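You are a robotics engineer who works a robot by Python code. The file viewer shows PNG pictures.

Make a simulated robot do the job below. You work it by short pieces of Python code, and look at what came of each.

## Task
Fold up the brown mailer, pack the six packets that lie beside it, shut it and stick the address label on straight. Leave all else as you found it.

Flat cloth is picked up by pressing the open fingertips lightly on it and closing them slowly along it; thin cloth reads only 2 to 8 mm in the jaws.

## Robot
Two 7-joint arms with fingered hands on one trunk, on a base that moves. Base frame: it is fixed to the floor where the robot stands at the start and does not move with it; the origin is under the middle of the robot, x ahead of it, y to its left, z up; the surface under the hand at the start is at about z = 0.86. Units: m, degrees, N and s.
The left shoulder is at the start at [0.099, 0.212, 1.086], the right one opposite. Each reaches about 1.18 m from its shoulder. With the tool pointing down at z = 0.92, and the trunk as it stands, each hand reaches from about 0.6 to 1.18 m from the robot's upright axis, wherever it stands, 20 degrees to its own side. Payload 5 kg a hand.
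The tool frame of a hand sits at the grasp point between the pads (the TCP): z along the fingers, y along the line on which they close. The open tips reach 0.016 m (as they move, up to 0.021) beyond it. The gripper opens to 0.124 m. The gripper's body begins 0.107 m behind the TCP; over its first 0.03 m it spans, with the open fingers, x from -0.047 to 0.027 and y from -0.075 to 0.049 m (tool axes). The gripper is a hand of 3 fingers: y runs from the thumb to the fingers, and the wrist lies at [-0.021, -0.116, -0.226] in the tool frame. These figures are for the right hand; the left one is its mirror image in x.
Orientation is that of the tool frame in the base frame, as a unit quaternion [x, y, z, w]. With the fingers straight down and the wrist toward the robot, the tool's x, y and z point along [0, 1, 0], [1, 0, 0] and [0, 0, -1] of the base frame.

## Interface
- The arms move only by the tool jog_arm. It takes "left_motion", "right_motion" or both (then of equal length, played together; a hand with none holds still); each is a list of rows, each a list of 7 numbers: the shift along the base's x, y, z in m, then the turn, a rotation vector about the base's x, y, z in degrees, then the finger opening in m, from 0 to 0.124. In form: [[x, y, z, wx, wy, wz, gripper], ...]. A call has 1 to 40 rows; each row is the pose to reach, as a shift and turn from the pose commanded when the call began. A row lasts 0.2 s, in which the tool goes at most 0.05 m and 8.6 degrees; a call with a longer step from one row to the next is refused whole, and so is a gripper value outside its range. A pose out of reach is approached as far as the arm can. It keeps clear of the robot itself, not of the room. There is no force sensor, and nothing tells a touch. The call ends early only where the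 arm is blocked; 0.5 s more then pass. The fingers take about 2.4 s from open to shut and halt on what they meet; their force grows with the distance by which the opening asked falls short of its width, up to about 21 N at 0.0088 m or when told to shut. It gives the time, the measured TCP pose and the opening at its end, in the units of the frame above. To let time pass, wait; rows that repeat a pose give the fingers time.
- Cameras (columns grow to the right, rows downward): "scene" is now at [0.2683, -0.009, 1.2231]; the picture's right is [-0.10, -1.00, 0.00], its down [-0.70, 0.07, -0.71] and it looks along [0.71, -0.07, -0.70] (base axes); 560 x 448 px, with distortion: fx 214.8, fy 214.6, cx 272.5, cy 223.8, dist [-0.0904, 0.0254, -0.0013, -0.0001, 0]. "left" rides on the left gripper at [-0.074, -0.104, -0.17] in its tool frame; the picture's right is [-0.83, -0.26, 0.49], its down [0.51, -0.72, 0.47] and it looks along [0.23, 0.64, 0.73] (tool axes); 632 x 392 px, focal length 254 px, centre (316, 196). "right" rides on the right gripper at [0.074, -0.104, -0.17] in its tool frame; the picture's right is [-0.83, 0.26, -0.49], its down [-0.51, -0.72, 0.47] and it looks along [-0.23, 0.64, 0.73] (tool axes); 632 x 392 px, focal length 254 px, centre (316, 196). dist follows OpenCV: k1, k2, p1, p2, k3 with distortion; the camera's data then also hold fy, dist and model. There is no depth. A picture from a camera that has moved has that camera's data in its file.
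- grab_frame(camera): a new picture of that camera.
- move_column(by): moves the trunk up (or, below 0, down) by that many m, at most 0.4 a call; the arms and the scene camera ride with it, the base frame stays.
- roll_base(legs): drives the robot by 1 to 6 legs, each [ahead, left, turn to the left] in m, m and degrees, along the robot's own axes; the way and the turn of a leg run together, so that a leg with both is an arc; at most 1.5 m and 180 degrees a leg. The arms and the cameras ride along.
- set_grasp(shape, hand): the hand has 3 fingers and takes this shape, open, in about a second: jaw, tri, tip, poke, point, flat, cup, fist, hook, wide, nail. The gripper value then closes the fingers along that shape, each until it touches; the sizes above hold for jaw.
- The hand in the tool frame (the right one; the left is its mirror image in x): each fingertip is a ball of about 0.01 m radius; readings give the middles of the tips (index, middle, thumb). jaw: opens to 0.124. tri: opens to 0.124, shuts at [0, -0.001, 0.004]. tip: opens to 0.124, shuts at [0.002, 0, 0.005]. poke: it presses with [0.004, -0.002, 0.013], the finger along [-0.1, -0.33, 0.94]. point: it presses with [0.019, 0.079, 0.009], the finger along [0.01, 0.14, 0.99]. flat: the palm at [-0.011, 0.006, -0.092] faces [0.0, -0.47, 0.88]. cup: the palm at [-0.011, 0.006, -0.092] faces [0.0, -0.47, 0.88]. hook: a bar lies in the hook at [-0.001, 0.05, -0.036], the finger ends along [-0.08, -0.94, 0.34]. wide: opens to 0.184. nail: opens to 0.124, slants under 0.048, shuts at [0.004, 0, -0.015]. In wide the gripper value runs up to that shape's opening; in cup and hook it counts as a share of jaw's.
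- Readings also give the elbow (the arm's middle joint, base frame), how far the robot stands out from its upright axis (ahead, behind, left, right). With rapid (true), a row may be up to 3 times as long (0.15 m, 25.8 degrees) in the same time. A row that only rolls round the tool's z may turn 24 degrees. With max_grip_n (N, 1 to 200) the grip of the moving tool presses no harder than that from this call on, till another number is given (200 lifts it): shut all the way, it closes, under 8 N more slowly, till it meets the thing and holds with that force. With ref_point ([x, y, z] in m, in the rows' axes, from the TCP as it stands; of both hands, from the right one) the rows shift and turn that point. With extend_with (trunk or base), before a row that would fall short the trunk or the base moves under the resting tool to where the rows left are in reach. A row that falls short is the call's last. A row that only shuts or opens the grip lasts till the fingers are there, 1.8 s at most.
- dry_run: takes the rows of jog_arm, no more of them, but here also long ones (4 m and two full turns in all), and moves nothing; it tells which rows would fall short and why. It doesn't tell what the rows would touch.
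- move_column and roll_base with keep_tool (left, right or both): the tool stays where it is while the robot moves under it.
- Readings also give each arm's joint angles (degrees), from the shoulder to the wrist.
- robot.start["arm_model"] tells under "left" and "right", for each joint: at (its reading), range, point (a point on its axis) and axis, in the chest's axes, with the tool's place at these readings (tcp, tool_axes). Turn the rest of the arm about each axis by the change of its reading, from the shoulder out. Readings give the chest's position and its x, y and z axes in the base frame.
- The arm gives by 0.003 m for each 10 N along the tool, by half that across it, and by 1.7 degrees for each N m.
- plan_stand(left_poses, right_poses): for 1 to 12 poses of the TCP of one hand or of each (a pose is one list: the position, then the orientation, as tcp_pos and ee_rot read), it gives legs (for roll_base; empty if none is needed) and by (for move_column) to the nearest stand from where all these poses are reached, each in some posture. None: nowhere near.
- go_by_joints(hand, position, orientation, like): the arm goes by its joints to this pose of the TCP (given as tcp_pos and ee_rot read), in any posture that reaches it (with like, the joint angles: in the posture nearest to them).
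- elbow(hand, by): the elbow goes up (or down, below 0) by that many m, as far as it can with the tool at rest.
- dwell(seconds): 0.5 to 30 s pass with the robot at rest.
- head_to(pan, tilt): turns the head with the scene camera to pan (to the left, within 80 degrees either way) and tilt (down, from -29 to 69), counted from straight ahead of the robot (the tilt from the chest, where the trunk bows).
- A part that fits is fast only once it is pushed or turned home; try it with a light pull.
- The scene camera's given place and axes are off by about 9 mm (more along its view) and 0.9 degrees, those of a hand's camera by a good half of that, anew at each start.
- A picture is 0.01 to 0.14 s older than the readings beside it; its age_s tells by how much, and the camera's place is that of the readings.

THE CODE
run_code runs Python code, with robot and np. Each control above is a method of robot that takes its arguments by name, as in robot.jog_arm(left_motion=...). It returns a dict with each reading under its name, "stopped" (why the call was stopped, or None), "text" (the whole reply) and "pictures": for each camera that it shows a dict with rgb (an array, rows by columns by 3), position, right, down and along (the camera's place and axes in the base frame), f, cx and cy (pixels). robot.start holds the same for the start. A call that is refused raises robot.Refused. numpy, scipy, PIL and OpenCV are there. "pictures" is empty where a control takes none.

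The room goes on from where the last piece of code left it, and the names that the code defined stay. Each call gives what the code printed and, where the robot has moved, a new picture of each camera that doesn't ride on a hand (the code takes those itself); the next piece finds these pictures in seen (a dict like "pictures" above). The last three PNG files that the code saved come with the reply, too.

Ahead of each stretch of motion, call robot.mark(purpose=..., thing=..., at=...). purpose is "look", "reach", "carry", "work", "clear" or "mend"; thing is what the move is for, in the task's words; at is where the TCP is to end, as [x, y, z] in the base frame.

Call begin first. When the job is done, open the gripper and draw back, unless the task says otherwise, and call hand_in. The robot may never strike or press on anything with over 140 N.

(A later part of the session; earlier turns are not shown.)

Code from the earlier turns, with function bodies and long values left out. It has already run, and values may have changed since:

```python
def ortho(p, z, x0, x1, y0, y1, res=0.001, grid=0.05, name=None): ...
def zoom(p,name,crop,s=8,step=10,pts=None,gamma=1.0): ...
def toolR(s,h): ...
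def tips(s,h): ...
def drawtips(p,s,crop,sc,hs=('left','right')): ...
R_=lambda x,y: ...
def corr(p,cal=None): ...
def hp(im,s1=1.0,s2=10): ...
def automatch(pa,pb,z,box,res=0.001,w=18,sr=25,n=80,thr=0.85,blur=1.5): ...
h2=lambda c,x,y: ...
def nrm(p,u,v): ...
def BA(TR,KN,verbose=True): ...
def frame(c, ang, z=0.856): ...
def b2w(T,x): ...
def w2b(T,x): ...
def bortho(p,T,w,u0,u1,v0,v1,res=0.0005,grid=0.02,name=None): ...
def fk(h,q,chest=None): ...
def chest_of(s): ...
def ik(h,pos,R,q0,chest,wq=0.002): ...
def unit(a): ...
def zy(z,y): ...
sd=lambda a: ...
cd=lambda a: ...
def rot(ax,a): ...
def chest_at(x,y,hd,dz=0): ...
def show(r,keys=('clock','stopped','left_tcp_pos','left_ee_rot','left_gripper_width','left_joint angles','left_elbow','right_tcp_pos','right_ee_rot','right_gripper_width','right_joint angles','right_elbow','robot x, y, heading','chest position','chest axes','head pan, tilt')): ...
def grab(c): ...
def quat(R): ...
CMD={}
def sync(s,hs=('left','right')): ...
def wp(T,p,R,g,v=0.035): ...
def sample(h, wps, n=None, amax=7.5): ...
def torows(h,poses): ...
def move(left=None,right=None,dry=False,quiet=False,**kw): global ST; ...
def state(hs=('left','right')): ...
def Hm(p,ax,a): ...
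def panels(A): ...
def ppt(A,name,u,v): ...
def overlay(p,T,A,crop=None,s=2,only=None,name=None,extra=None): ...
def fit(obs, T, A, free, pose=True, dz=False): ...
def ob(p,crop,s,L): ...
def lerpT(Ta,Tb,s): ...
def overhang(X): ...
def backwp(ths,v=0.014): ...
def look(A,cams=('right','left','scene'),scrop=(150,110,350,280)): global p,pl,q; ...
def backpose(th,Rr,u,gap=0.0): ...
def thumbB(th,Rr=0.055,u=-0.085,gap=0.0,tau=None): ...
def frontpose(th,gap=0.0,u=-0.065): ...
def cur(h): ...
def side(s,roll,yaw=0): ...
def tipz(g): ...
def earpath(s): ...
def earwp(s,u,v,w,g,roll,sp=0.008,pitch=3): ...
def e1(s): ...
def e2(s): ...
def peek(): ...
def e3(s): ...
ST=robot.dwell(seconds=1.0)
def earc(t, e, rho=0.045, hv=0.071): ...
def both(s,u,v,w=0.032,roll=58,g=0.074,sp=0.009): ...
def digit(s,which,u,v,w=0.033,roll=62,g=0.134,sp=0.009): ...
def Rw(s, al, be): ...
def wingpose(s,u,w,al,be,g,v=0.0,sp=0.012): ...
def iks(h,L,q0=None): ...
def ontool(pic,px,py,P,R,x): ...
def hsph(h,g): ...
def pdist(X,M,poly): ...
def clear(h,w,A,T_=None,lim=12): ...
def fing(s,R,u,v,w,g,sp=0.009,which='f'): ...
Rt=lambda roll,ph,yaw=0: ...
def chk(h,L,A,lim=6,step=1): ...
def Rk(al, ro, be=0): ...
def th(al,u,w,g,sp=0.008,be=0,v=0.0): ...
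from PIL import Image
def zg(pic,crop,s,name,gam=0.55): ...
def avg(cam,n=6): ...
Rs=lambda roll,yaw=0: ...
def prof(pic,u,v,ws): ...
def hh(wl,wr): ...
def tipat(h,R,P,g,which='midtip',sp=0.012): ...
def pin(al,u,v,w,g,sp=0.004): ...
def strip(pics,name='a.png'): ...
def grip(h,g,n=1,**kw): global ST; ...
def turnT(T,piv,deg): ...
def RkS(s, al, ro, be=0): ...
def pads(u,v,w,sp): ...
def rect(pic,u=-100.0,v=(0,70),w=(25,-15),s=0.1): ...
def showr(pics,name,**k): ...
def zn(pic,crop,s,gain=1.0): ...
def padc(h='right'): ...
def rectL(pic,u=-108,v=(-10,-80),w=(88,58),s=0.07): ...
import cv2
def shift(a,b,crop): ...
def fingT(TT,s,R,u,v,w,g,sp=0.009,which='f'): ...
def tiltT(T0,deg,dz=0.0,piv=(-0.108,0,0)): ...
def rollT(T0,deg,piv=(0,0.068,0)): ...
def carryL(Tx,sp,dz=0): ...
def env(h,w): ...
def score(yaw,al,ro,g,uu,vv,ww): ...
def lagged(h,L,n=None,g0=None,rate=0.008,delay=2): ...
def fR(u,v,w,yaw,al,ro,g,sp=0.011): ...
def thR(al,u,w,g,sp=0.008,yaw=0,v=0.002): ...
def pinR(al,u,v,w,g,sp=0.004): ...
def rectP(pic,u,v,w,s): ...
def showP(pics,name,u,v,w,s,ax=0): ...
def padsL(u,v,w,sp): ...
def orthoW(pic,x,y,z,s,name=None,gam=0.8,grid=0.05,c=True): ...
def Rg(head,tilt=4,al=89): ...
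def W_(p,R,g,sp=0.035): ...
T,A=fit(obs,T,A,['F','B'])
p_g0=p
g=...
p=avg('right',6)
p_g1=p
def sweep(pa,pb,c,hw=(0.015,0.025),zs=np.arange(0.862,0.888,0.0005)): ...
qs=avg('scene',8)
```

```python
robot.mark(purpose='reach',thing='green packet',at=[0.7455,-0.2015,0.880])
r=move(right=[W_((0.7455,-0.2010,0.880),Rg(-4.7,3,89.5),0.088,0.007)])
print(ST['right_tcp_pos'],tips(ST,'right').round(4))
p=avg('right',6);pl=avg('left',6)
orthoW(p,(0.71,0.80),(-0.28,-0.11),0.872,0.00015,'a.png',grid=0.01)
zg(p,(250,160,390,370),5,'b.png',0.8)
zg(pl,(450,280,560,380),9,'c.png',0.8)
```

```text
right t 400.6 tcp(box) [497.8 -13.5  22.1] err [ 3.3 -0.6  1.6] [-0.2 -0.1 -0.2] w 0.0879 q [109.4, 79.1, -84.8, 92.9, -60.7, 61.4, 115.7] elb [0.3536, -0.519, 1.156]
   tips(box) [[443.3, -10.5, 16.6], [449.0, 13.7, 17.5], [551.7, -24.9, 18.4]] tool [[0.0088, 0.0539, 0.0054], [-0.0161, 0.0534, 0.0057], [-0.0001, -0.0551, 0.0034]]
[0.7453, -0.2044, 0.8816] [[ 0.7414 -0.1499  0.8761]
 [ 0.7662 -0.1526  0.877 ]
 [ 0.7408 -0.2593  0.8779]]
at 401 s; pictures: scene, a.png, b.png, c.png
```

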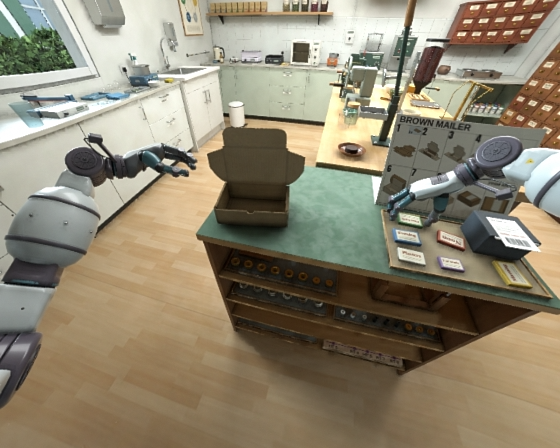

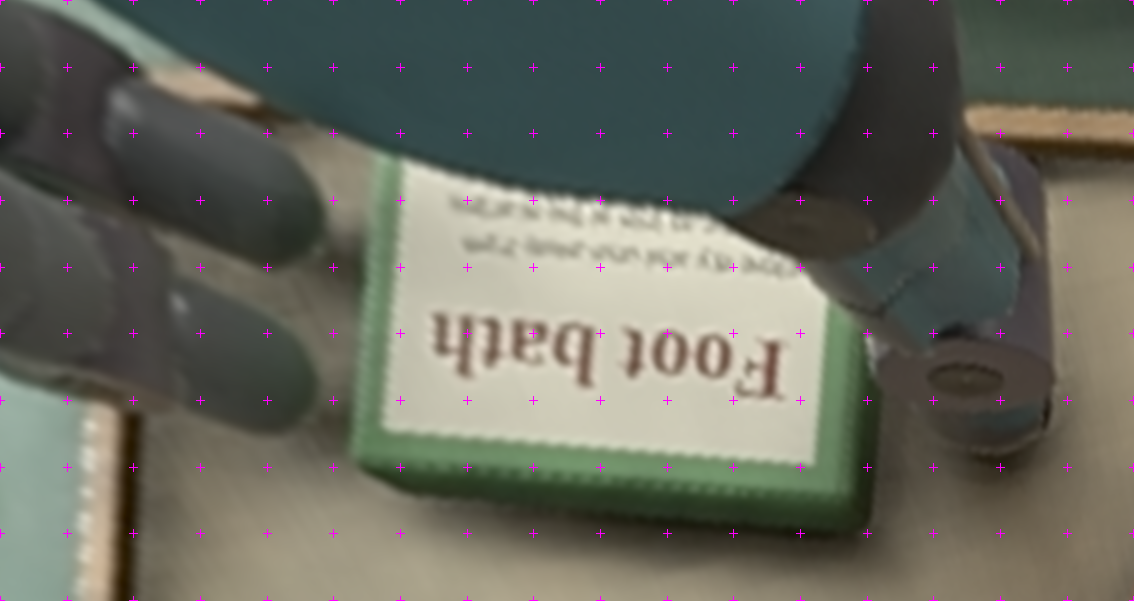

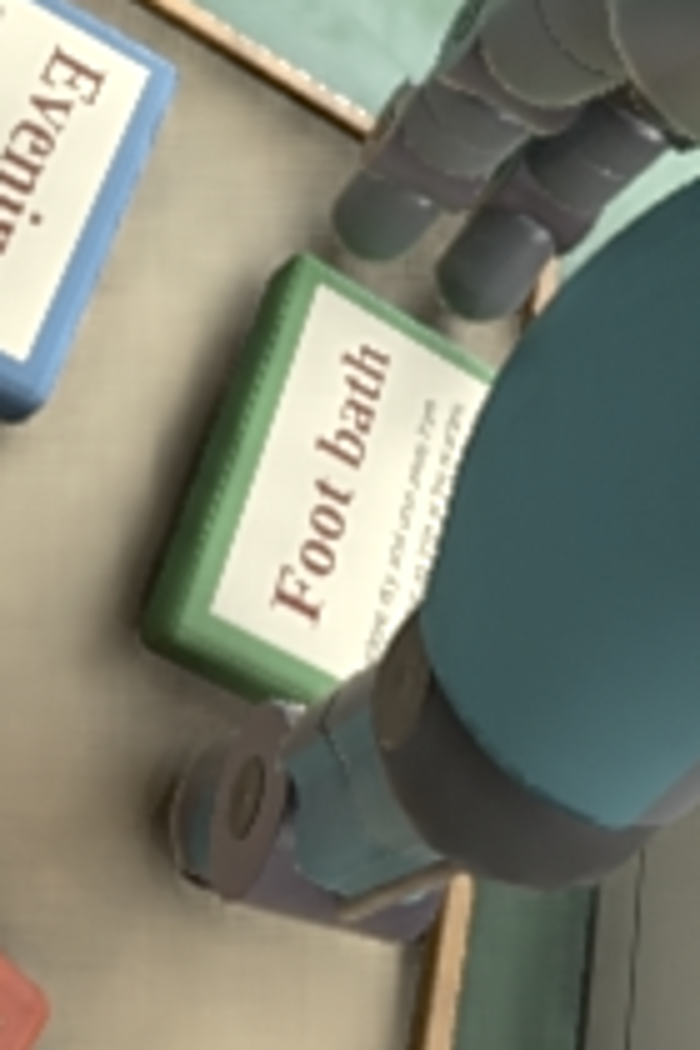

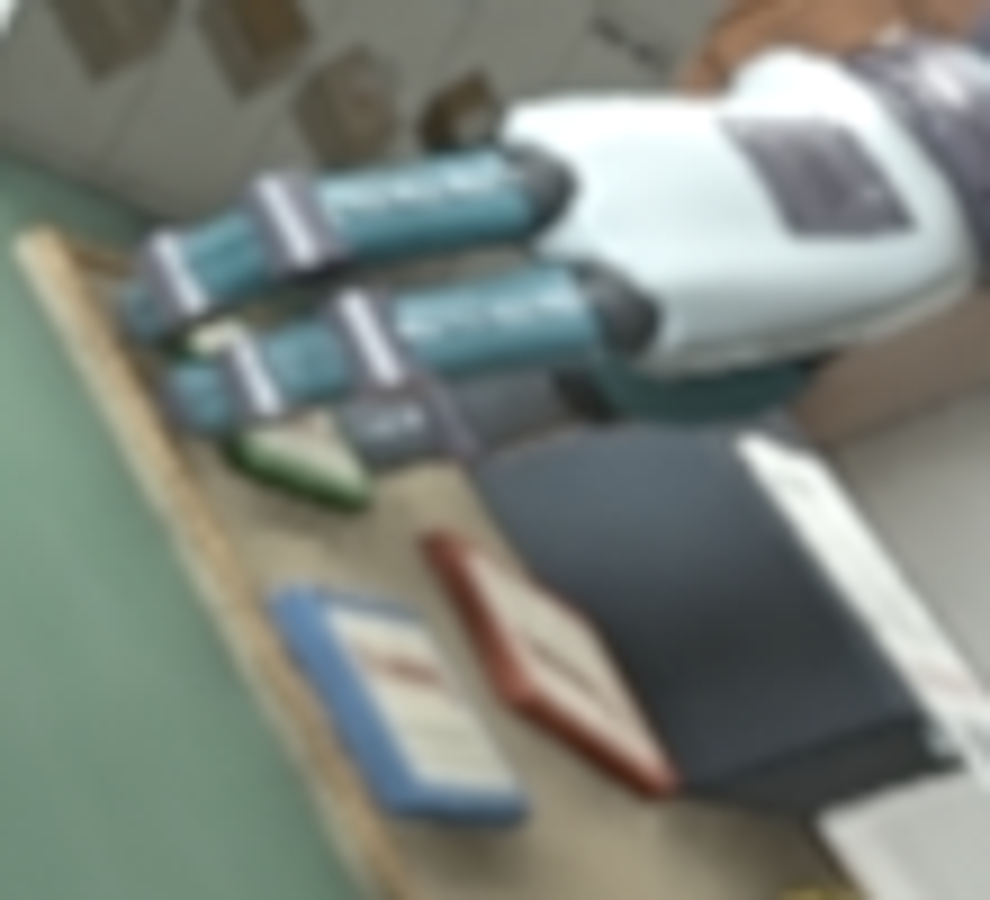

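```python
robot.mark(purpose='reach',thing='green packet',at=[0.7455,-0.2015,0.882])
def shut(h,dz=0,n=6,g1=None):
    global ST
    rows=[[0,0,dz,0,0,0,g1]] if g1 else []
    r=robot.jog_arm(**{h+'_motion':rows+[[0,0,dz,0,0,0,0.0]]},max_grip_n=n);ST=r
    CMD[h][0]=CMD[h][0]+np.array([0,0,dz]);CMD[h][2]=0.0
    if r['stopped']: print(r['stopped'])
    state([h]);print(ST[h+'_tcp_pos'],tips(ST,h).round(4).tolist());return r
r=shut('right',0.002,6,0.084)
p=avg('right',4)
zg(p,(250,160,390,370),5,'b.png',0.8)
```

```text
right t 401.5 tcp(box) [496.6 -12.7  23.2] err [2.1 0.2 0.7] [-0.1 -0.2 -0.2] w 0.0737 q [109.4, 79.2, -84.7, 93.0, -60.7, 61.5, 115.7] elb [0.3536, -0.519, 1.156]
   tips(box) [[449.8, -11.6, 17.5], [452.4, 13.6, 19.7], [542.6, -22.4, 19.4]] tool [[0.0091, 0.0459, 0.0054], [-0.0161, 0.0487, 0.0045], [0.0, -0.047, 0.0036]]
[0.746, -0.2031, 0.8827] [[0.7412, -0.1566, 0.877], [0.7664, -0.156, 0.8792], [0.7422, -0.2499, 0.8789]]
at 402 s; pictures: scene, b.png
```

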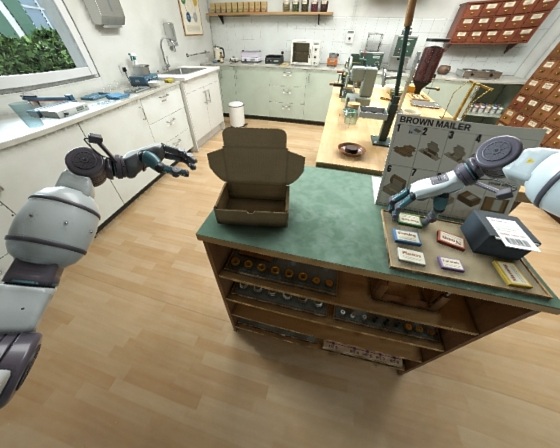

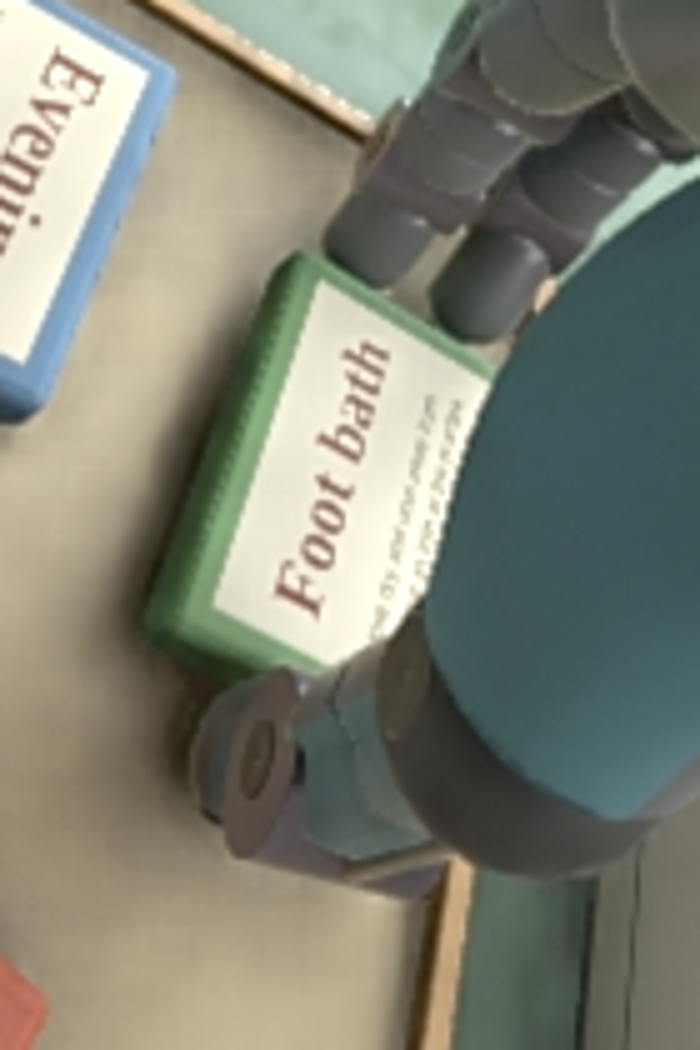

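```python
robot.mark(purpose='carry',thing='green packet',at=b2w(T,(0,0.027,0.024)).round(3).tolist())
R0=CMD['right'][1];p0=CMD['right'][0].copy()
r=move(right=[W_(p0+[-0.001,0,0.008],R0,0,0.008),W_(p0+[-0.004,0.002,0.03],R0,0,0.012)])
p=avg('right',3)
zg(p,(250,160,390,370),5,'b.png',0.8)
def chk2(h,L,g,A,lim=8):
    for i,w in enumerate(sample(h,L,sample(h,L))):
        w=(w[0],w[1],g);c=clear(h,w,A,lim=lim);e={k:v for k,v in env(h,w).items() if v[1]<lim}
        if c or e: print(i,(w2b(T,w[0])*1000).round(),c,e)
Bw=lambda u,v,w,R,g,sp=0.035:W_(b2w(T,np.array([u,v,w])/1000),R,g,sp)
L=[W_((0.725,-0.13,0.965),Rg(-3,4,89.5),0,0.035),Bw(150,-10,120,Rg(5,8,89.5),0,0.045),Bw(30,8,112,Rg(7.2,11,89.5),0,0.035),Bw(5,18,85,Rg(7.2,12,89.5),0,0.02),Bw(2,22,55,Rg(7.2,12,89.5),0,0.015)]
chk2('right',L,0.074,A);move(right=L,dry=True)
```

```text
right t 402.7 tcp(box) [492.8 -16.1  51.6] err [ 0.9  0.5 -0.9] [-0.2 -0.1 -0.2] w 0.0712 q [110.9, 79.8, -83.0, 94.3, -61.2, 63.8, 118.0] elb [0.3504, -0.5209, 1.1605]
   tips(box) [[447.2, -14.3, 46.7], [451.3, 9.3, 47.6], [537.4, -26.0, 47.3]] tool [[0.0081, 0.0449, 0.0048], [-0.0159, 0.0459, 0.0051], [0.0005, -0.0457, 0.004]]
16 rows: every row is in reach
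right fingertips at the last pose, as now bent (base frame): [[0.705, 0.334, 0.909], [0.729, 0.338, 0.914], [0.725, 0.245, 0.911]]
at 403 s; pictures: scene, b.png
```

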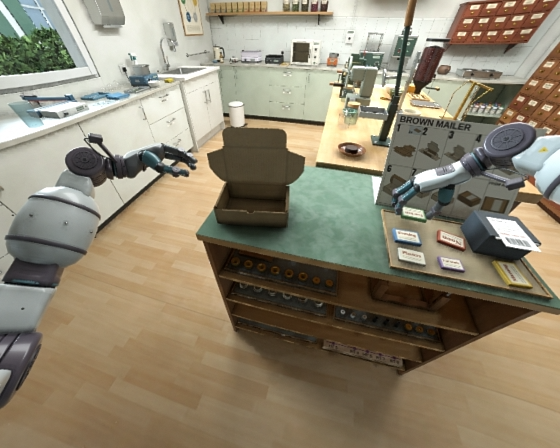

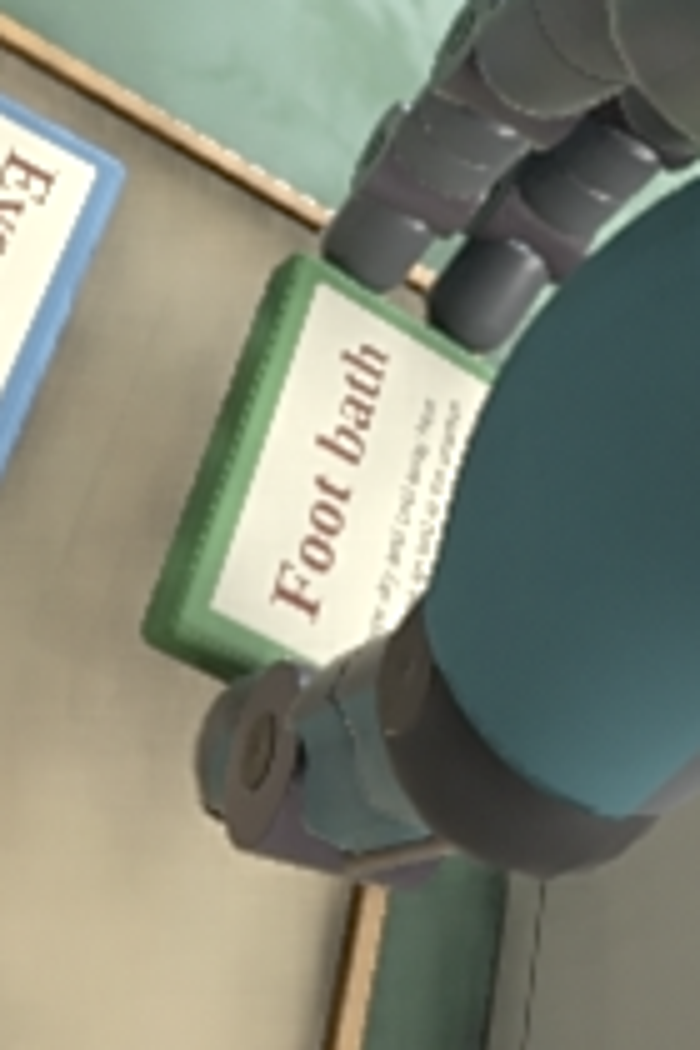

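```python
r=move(right=L)
look(A)
zg(p,(150,60,420,370),3,'a.png',0.6)
```

```text
right t 406.5 tcp(box) [ 3.5 22.4 55.8] err [1.5 0.4 0.8] [-0.4  0.   0.1] w 0.0711 q [116.1, 37.6, -87.4, 94.3, -87.8, 51.2, 150.9] elb [0.5547, -0.2471, 1.1425]
   tips(box) [[-41.5, 15.3, 49.9], [-42.5, 38.8, 54.4], [49.1, 22.9, 51.4]] tool [[0.0081, 0.0449, 0.0048], [-0.0159, 0.0459, 0.0051], [0.0005, -0.0457, 0.004]]
at 406 s; pictures: scene, b.png, c.png, a.png
```

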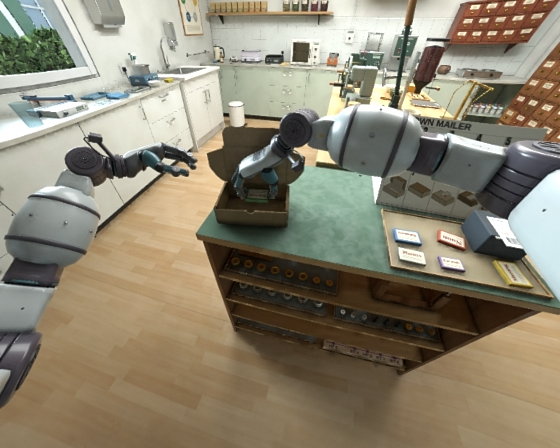

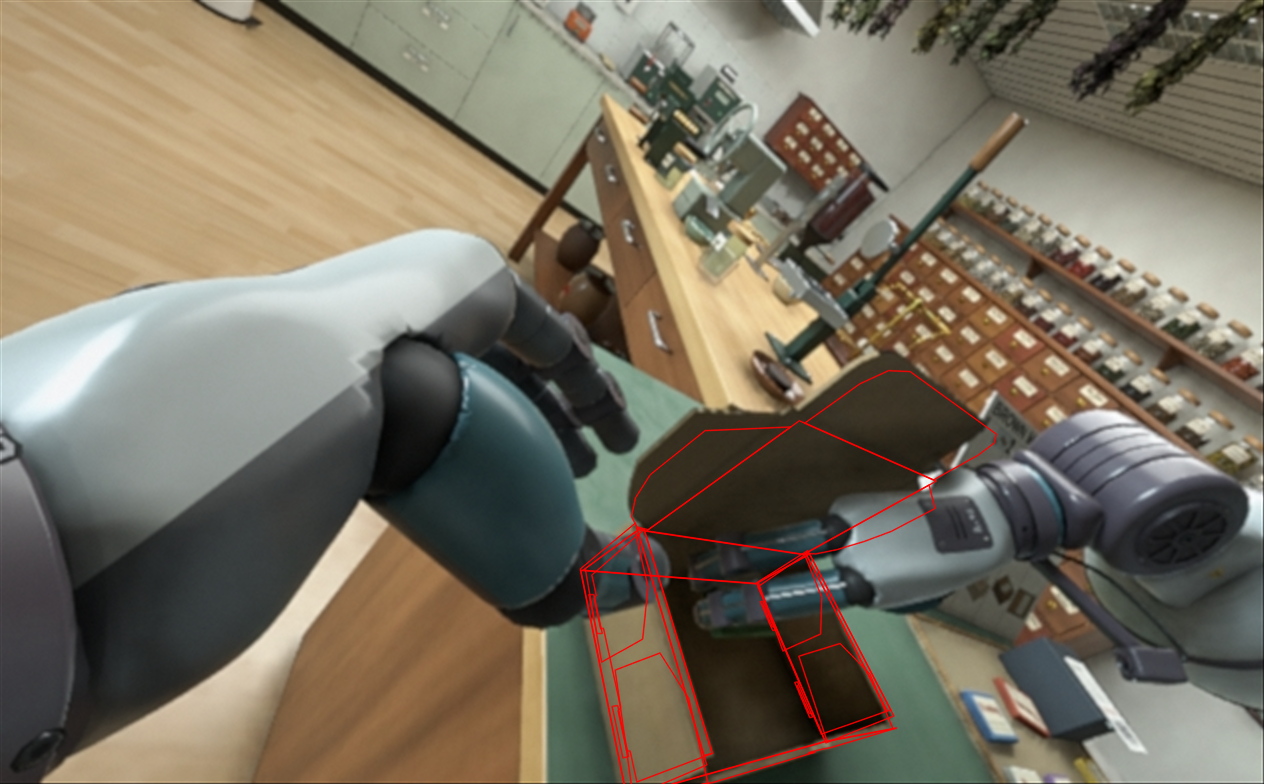

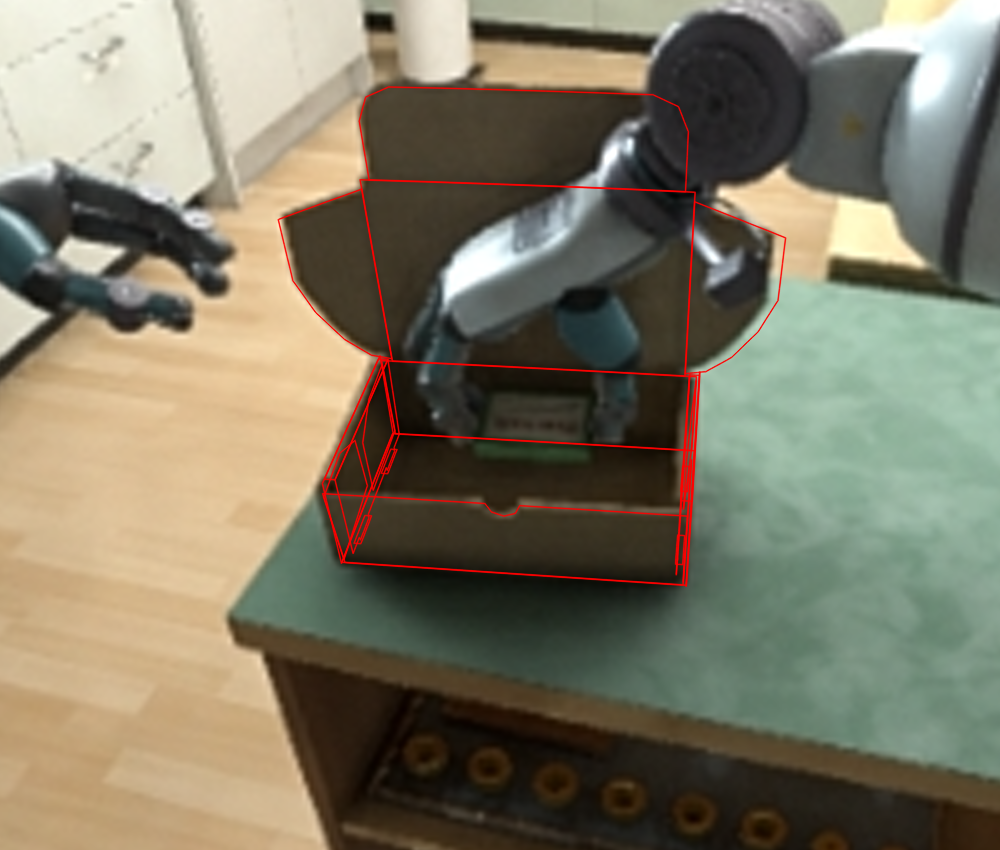

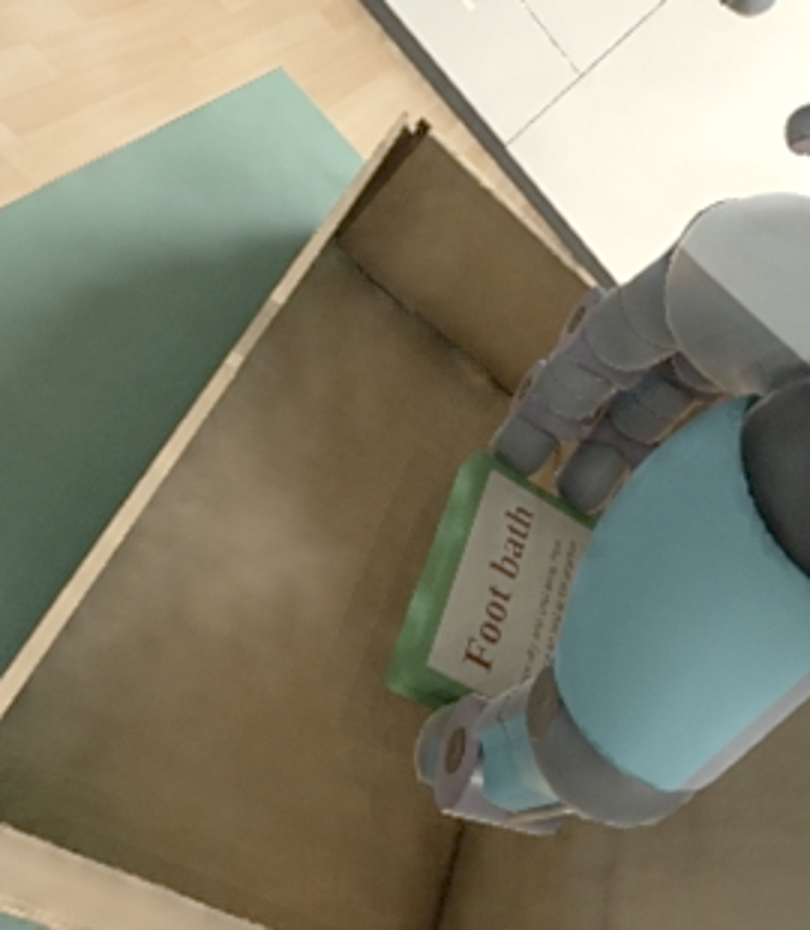

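```python
robot.mark(purpose='carry',thing='green packet',at=b2w(T,(0,0.026,0.026)).round(3).tolist())
r=move(right=[Bw(0,26,34,Rg(7.2,11,89.5),0,0.012),Bw(0,26,25.5,Rg(7.2,11,89.5),0,0.006)])
robot.mark(purpose='clear',thing='green packet',at=b2w(T,(0,0.026,0.026)).round(3).tolist())
r=grip('right',0.088)
p=avg('right',4);zg(p,(150,60,420,370),3,'a.png',0.6)
```

```text
right t 407.7 tcp(box) [ 1.2 26.1 26.3] err [1.2 0.1 0.8] [-0.  -0.   0.1] w 0.0711 q [114.4, 36.8, -88.6, 92.5, -87.6, 49.5, 149.4] elb [0.5581, -0.2407, 1.1332]
   tips(box) [[-43.7, 18.9, 20.4], [-44.7, 42.5, 24.7], [46.9, 26.5, 21.9]] tool [[0.0081, 0.0449, 0.0048], [-0.0159, 0.0459, 0.0051], [0.0005, -0.0457, 0.004]]
right t 409.0 tcp(box) [ 1.2 26.  26.1] err [1.2 0.  0.6] [ 0.1 -0.1  0.1] w 0.0886 q [114.4, 36.8, -88.6, 92.5, -87.6, 49.4, 149.4] elb [0.5581, -0.2407, 1.1332]
   tips(box) [[-52.1, 17.3, 20.2], [-52.4, 42.1, 24.4], [56.3, 26.9, 22.0]] tool [[0.0096, 0.0533, 0.0045], [-0.0156, 0.0535, 0.0052], [0.0, -0.0551, 0.0038]]
at 409 s; pictures: scene, a.png
```

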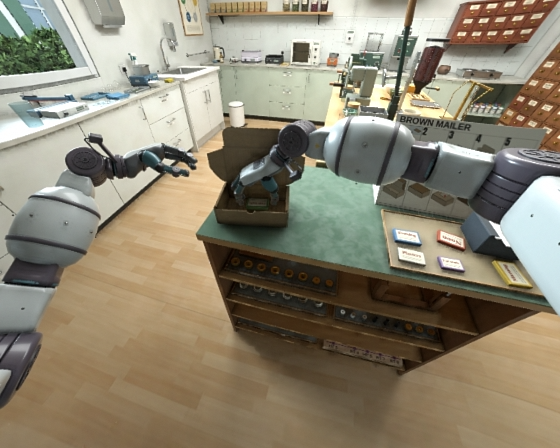

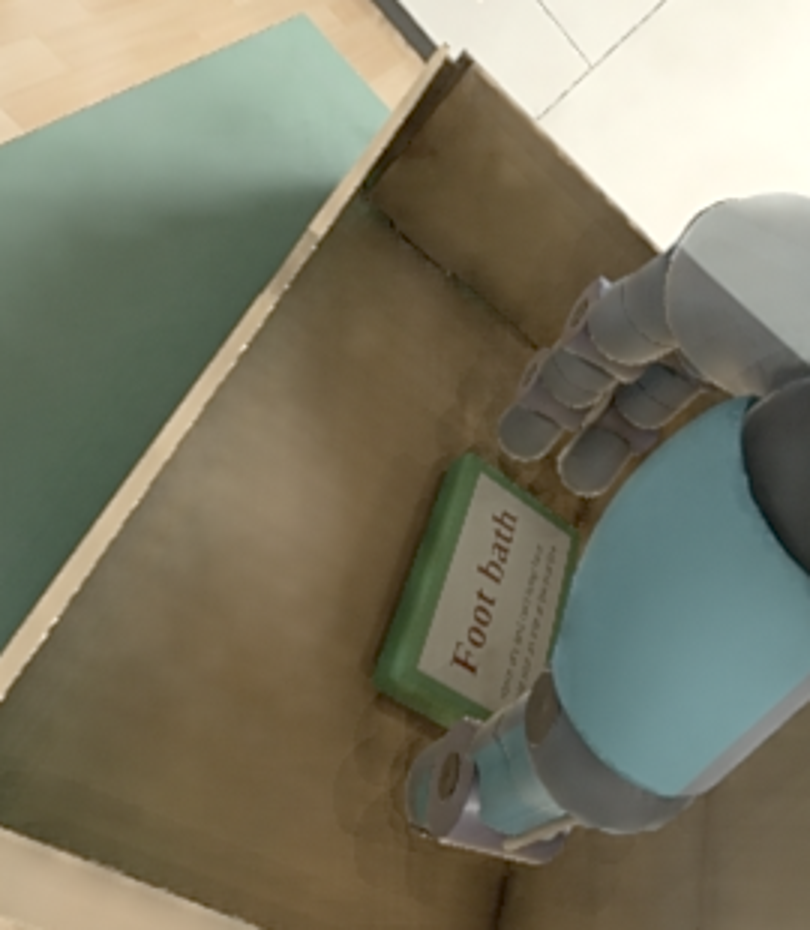

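```python
p_in0=p
a=orthoW(p_g0,(0.56,0.71),(-0.23,-0.11),0.876,0.0002,grid=0.01);b=orthoW(p_g1,(0.56,0.71),(-0.23,-0.11),0.876,0.0002,grid=0.01)
Image.fromarray(np.hstack([a,b])).save('a.png')
p=avg('right',12);zg(p,(260,65,370,200),8,'b.png',0.6)
orthoW(p,(0.60,0.80),(0.17,0.41),0.8595+0.014,0.0003,'c.png',gam=0.55)
```

```text
at 409 s; pictures: a.png, b.png, c.png
```

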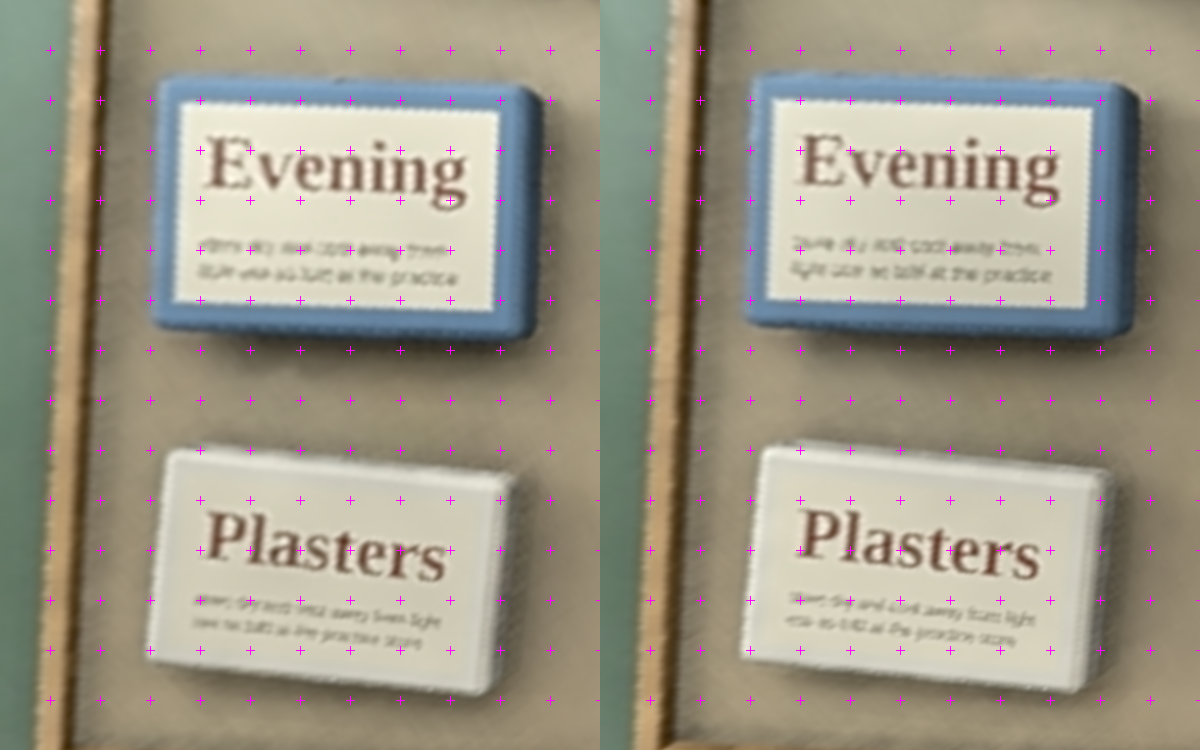

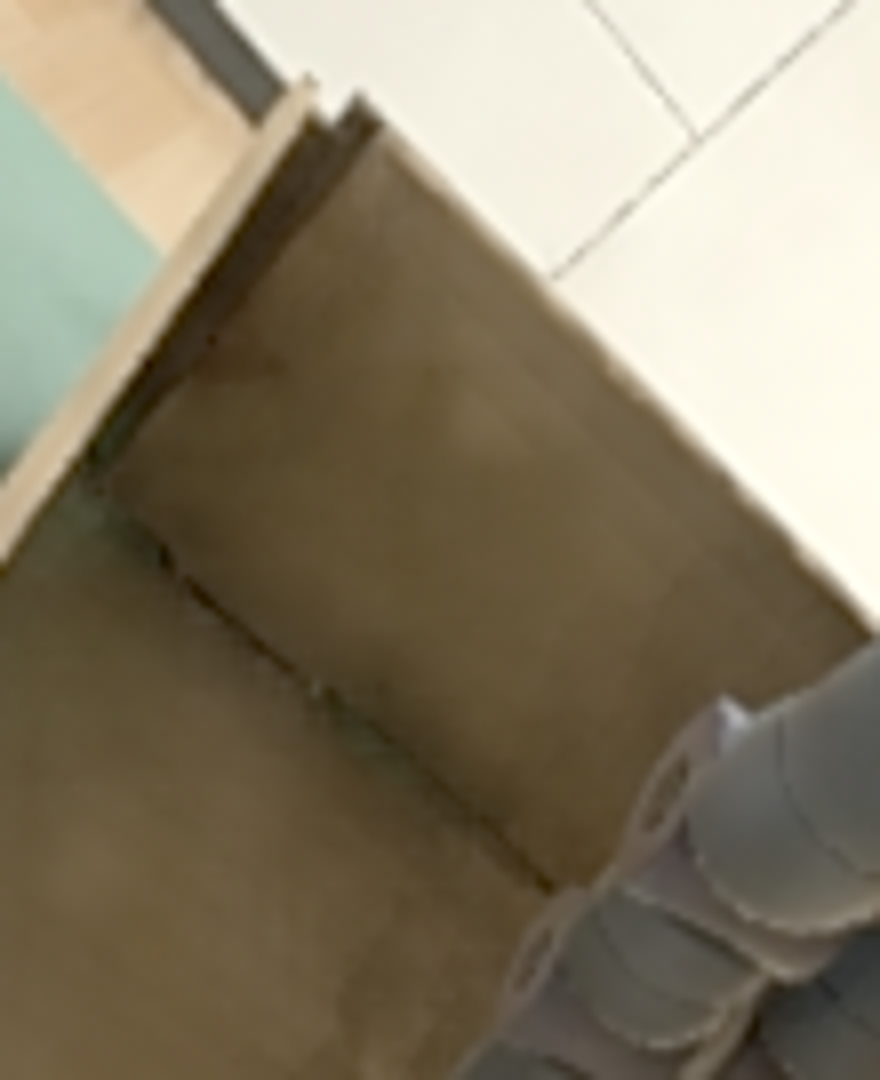

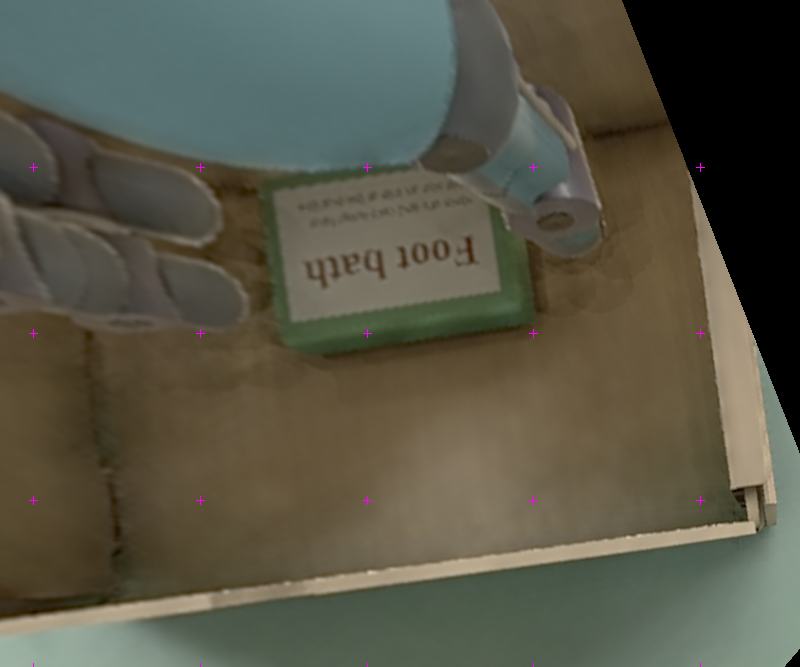

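```python
Rb=Rg(-1.7,1,90)
L=[Bw(0,22,45,Rg(7.2,11,89.5),0.088,0.015),Bw(4,12,90,Rg(7.2,10,89.5),0.088,0.025),Bw(30,0,112,Rg(7,8,89.5),0.088,0.035),Bw(150,-15,120,Rg(5,5,90),0.086,0.045),
   W_((0.668,-0.13,0.955),Rg(-1,1,90),0.084,0.045),W_((0.665,-0.176,0.915),Rb,0.084,0.025),W_((0.665,-0.1790,0.8895),Rb,0.084,0.012)]
chk2('right',L,0.088,A)
robot.mark(purpose='reach',thing='blue packet',at=[0.665,-0.184,0.882])
r=move(right=L);print(ST['right_tcp_pos'],tips(ST,'right').round(4))
p=avg('right',6);pl=avg('left',6)
orthoW(p,(0.56,0.71),(-0.27,-0.10),0.876,0.0002,'a.png',grid=0.01)
zg(p,(250,160,390,370),5,'b.png',0.8)
zg(pl,(450,290,560,392),9,'c.png',0.8)
```

```text
17 [462. -90.  30.] {} {'tray': ('idxtip', -2)}
right t 412.9 tcp(box) [464.1 -90.1  29.6] err [ 1.6 -0.1 -0.4] [ 0.1 -0.3 -0. ] w 0.0827 q [107.0, 84.6, -82.7, 105.6, -62.6, 61.0, 120.6] elb [0.3158, -0.5428, 1.1686]
   tips(box) [[411.6, -91.0, 24.1], [415.4, -66.2, 24.5], [516.2, -98.7, 26.3]] tool [[0.0092, 0.0517, 0.005], [-0.0159, 0.0518, 0.0051], [0.0005, -0.0528, 0.0036]]
[0.6651, -0.1806, 0.8891] [[ 0.6576 -0.1287  0.8836]
 [ 0.6826 -0.1293  0.884 ]
 [ 0.6631 -0.2334  0.8858]]
at 413 s; pictures: scene, a.png, b.png, c.png
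```

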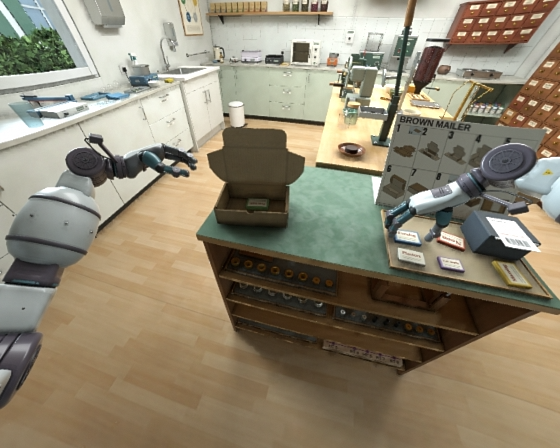

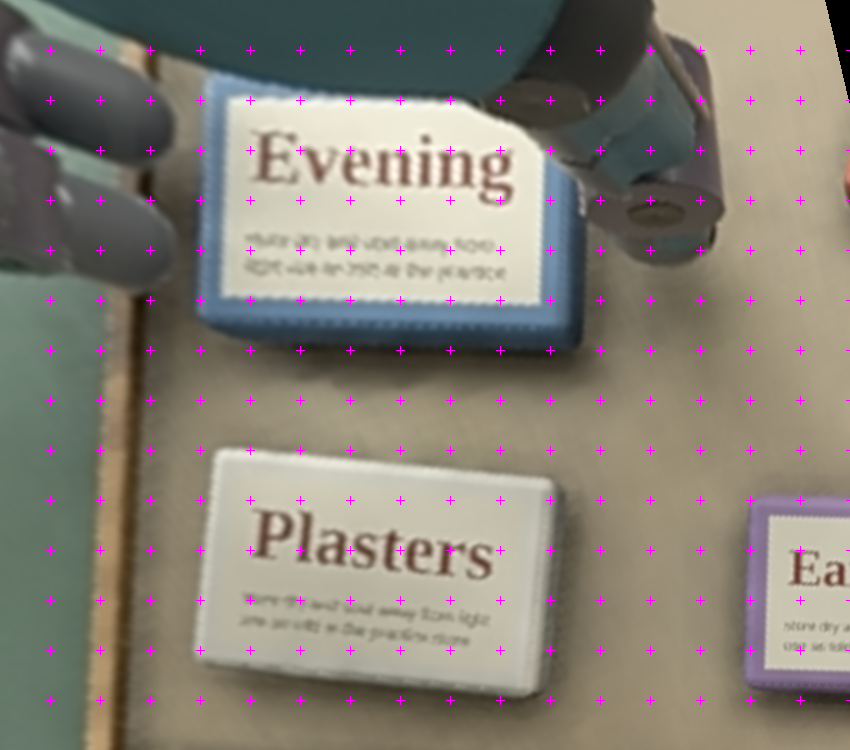

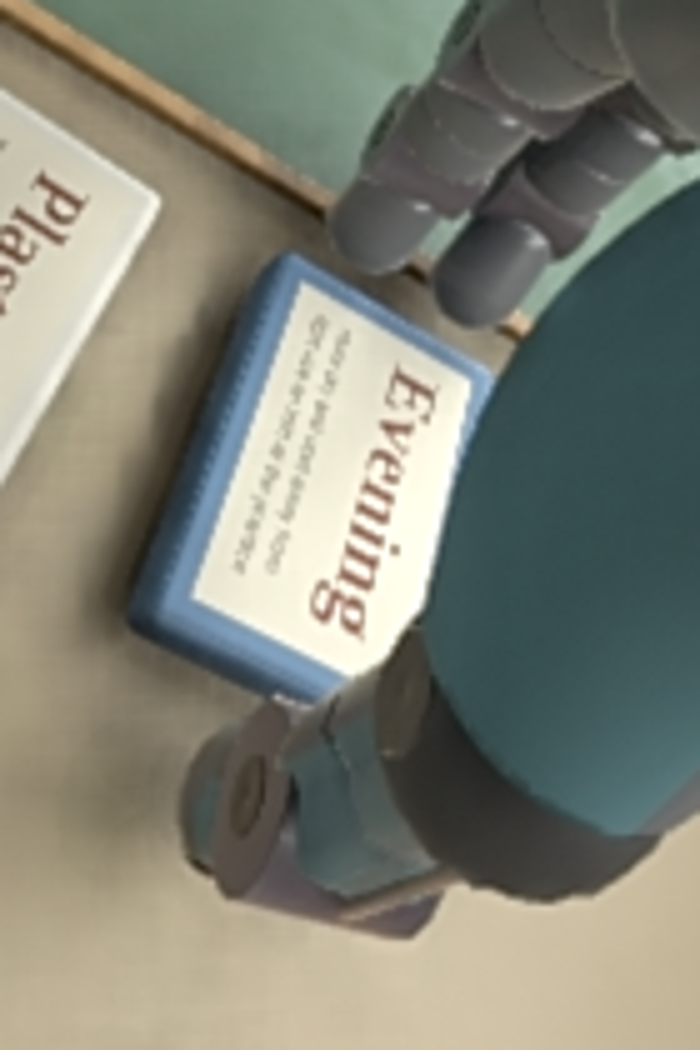

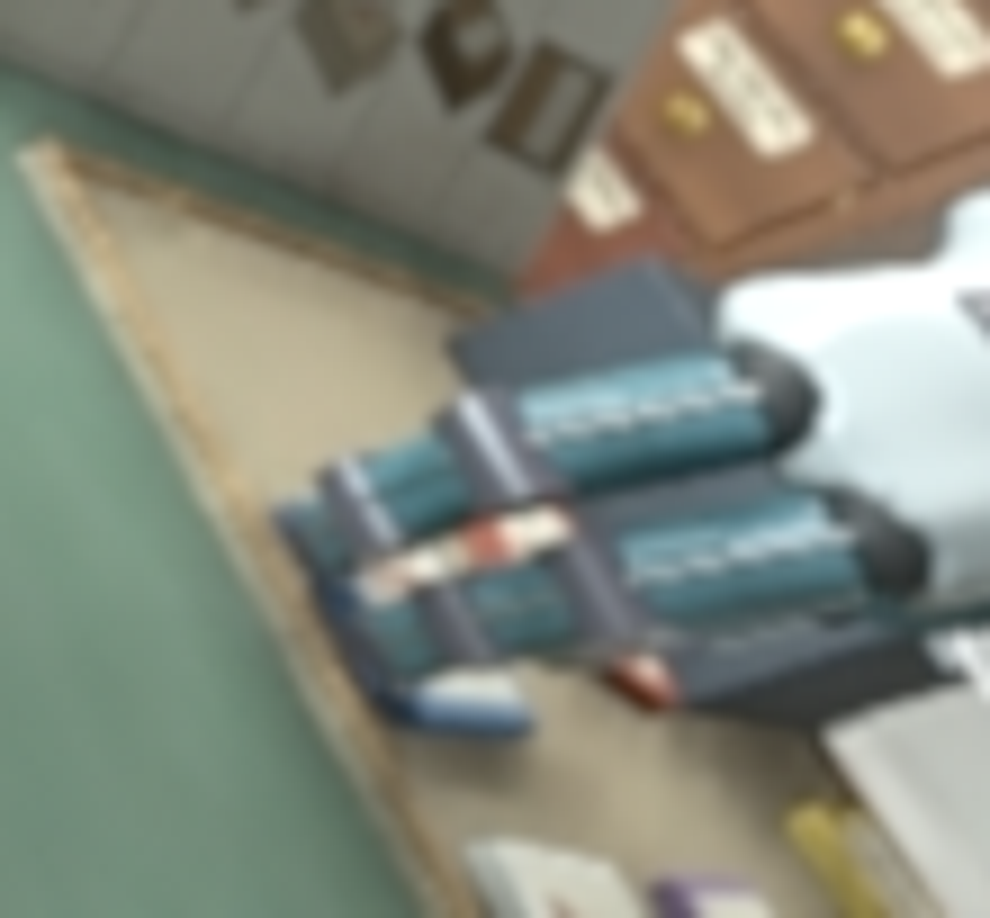

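```python
robot.mark(purpose='reach',thing='blue packet',at=[0.665,-0.184,0.882])
r=move(right=[W_((0.665,-0.1805,0.885),Rb,0.084,0.005),W_((0.665,-0.183,0.8822),Rb,0.084,0.004)]);print(ST['right_tcp_pos'],tips(ST,'right').round(4))
r=shut('right',0,6)
def lift(h='right',dx=(-0.002,0.001)):
    R0=CMD[h][1];p0=CMD[h][0].copy()
    return move(**{h:[W_(p0+[0,0,0.008],R0,0,0.008),W_(p0+[dx[0],dx[1],0.028],R0,0,0.012)]})
p=avg('right',3);zg(p,(250,160,390,370),5,'a.png',0.8)
if ST['right_gripper_width']>0.066:
    robot.mark(purpose='carry',thing='blue packet',at=b2w(T,(0,-0.024,0.023)).round(3).tolist())
    r=lift()
    p=avg('right',3);zg(p,(250,160,390,370),5,'b.png',0.8)
```

```text
right t 413.7 tcp(box) [467.8 -89.8  22.4] err [ 1.4  0.6 -0.3] [ 0.1 -0.3 -0. ] w 0.0827 q [106.4, 84.8, -82.9, 105.3, -62.4, 60.5, 119.8] elb [0.3165, -0.5425, 1.1659]
   tips(box) [[415.4, -90.8, 16.9], [419.2, -66.0, 17.3], [519.9, -98.5, 19.1]] tool [[0.0092, 0.0517, 0.005], [-0.0159, 0.0518, 0.0051], [0.0005, -0.0528, 0.0036]]
[0.6658, -0.1843, 0.8819] [[ 0.6583 -0.1324  0.8764]
 [ 0.6833 -0.133   0.8768]
 [ 0.6638 -0.2371  0.8786]]
right t 414.9 tcp(box) [468.1 -89.9  22.1] err [ 1.7  0.6 -0.6] [ 0.1 -0.3 -0. ] w 0.0722 q [106.4, 84.8, -82.9, 105.3, -62.5, 60.5, 119.8] elb [0.3129, -0.5427, 1.1685]
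   tips(box) [[420.5, -91.3, 17.3], [424.2, -67.1, 16.8], [512.5, -96.4, 18.4]] tool [[0.0089, 0.0468, 0.0044], [-0.0155, 0.047, 0.0053], [-0.0004, -0.0448, 0.004]]
[0.6658, -0.1846, 0.8816] [[0.6584, -0.1376, 0.8768], [0.6828, -0.1381, 0.8763], [0.6649, -0.2294, 0.8779]]
right t 416.0 tcp(box) [467.  -92.2  51.4] err [1.8 0.2 0.7] [ 0.1 -0.3 -0. ] w 0.0715 q [107.6, 85.3, -80.9, 106.1, -62.3, 63.0, 121.7] elb [0.3086, -0.5454, 1.1704]
   tips(box) [[421.1, -94.4, 46.6], [423.8, -70.1, 47.4], [512.4, -99.6, 47.8]] tool [[0.0095, 0.045, 0.0044], [-0.015, 0.0462, 0.004], [0.0004, -0.046, 0.0039]]
at 416 s; pictures: scene, a.png, b.png
```

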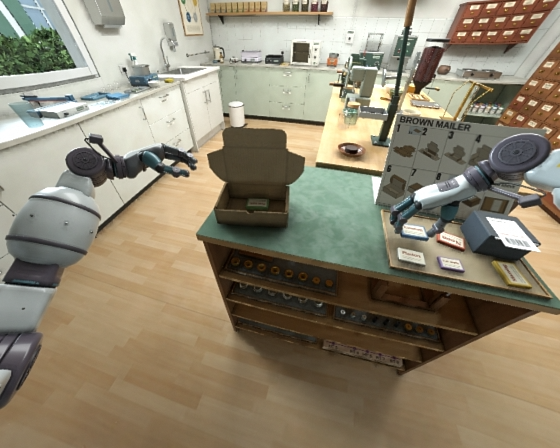

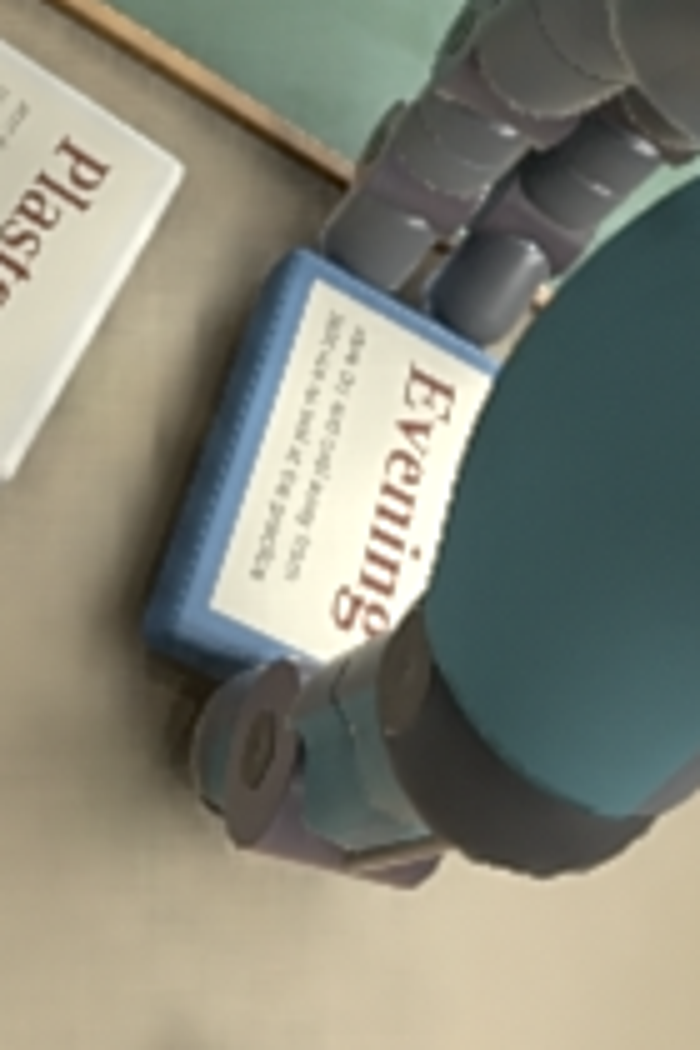

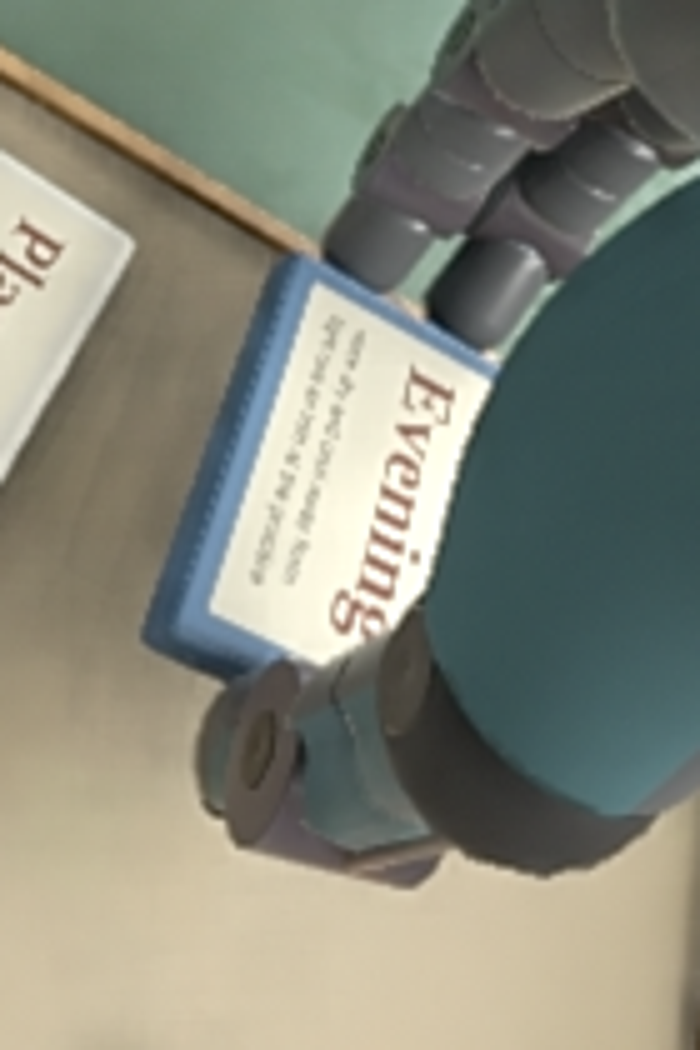

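```python
Rp=Rg(7.2,2,90)
L=[W_((0.663,-0.12,0.96),Rg(-1,1,90),0,0.035),Bw(150,-25,118,Rg(5,2,90),0,0.045),Bw(30,-24,110,Rp,0,0.035),Bw(2,-24,88,Rp,0,0.02),Bw(0,-25,40,Rp,0,0.018)]
chk2('right',L+[Bw(0,-25,22,Rp,0,0.007)],0.074,A)
r=move(right=L)
p=avg('right',4);zg(p,(150,60,420,370),3,'a.png',0.6)
orthoW(p,(0.60,0.80),(0.17,0.41),0.8595+0.014,0.0003,'c.png',gam=0.55)
```

```text
18 [ -0. -25.  22.] {'base': ('idxtip', 5), 'table': ('idxtip', 5)} {}
right t 419.7 tcp(box) [  0.6 -25.6  40.6] err [ 0.6 -0.6  0.6] [-0.2 -0.3 -0.2] w 0.0715 q [115.0, 37.4, -87.7, 95.4, -81.6, 54.5, 153.7] elb [0.5545, -0.2456, 1.1372]
   tips(box) [[-44.4, -34.8, 35.6], [-45.5, -10.3, 36.8], [46.5, -27.2, 36.0]] tool [[0.0095, 0.045, 0.0044], [-0.015, 0.0462, 0.004], [0.0015, -0.0459, 0.0048]]
at 420 s; pictures: scene, a.png, c.png
```

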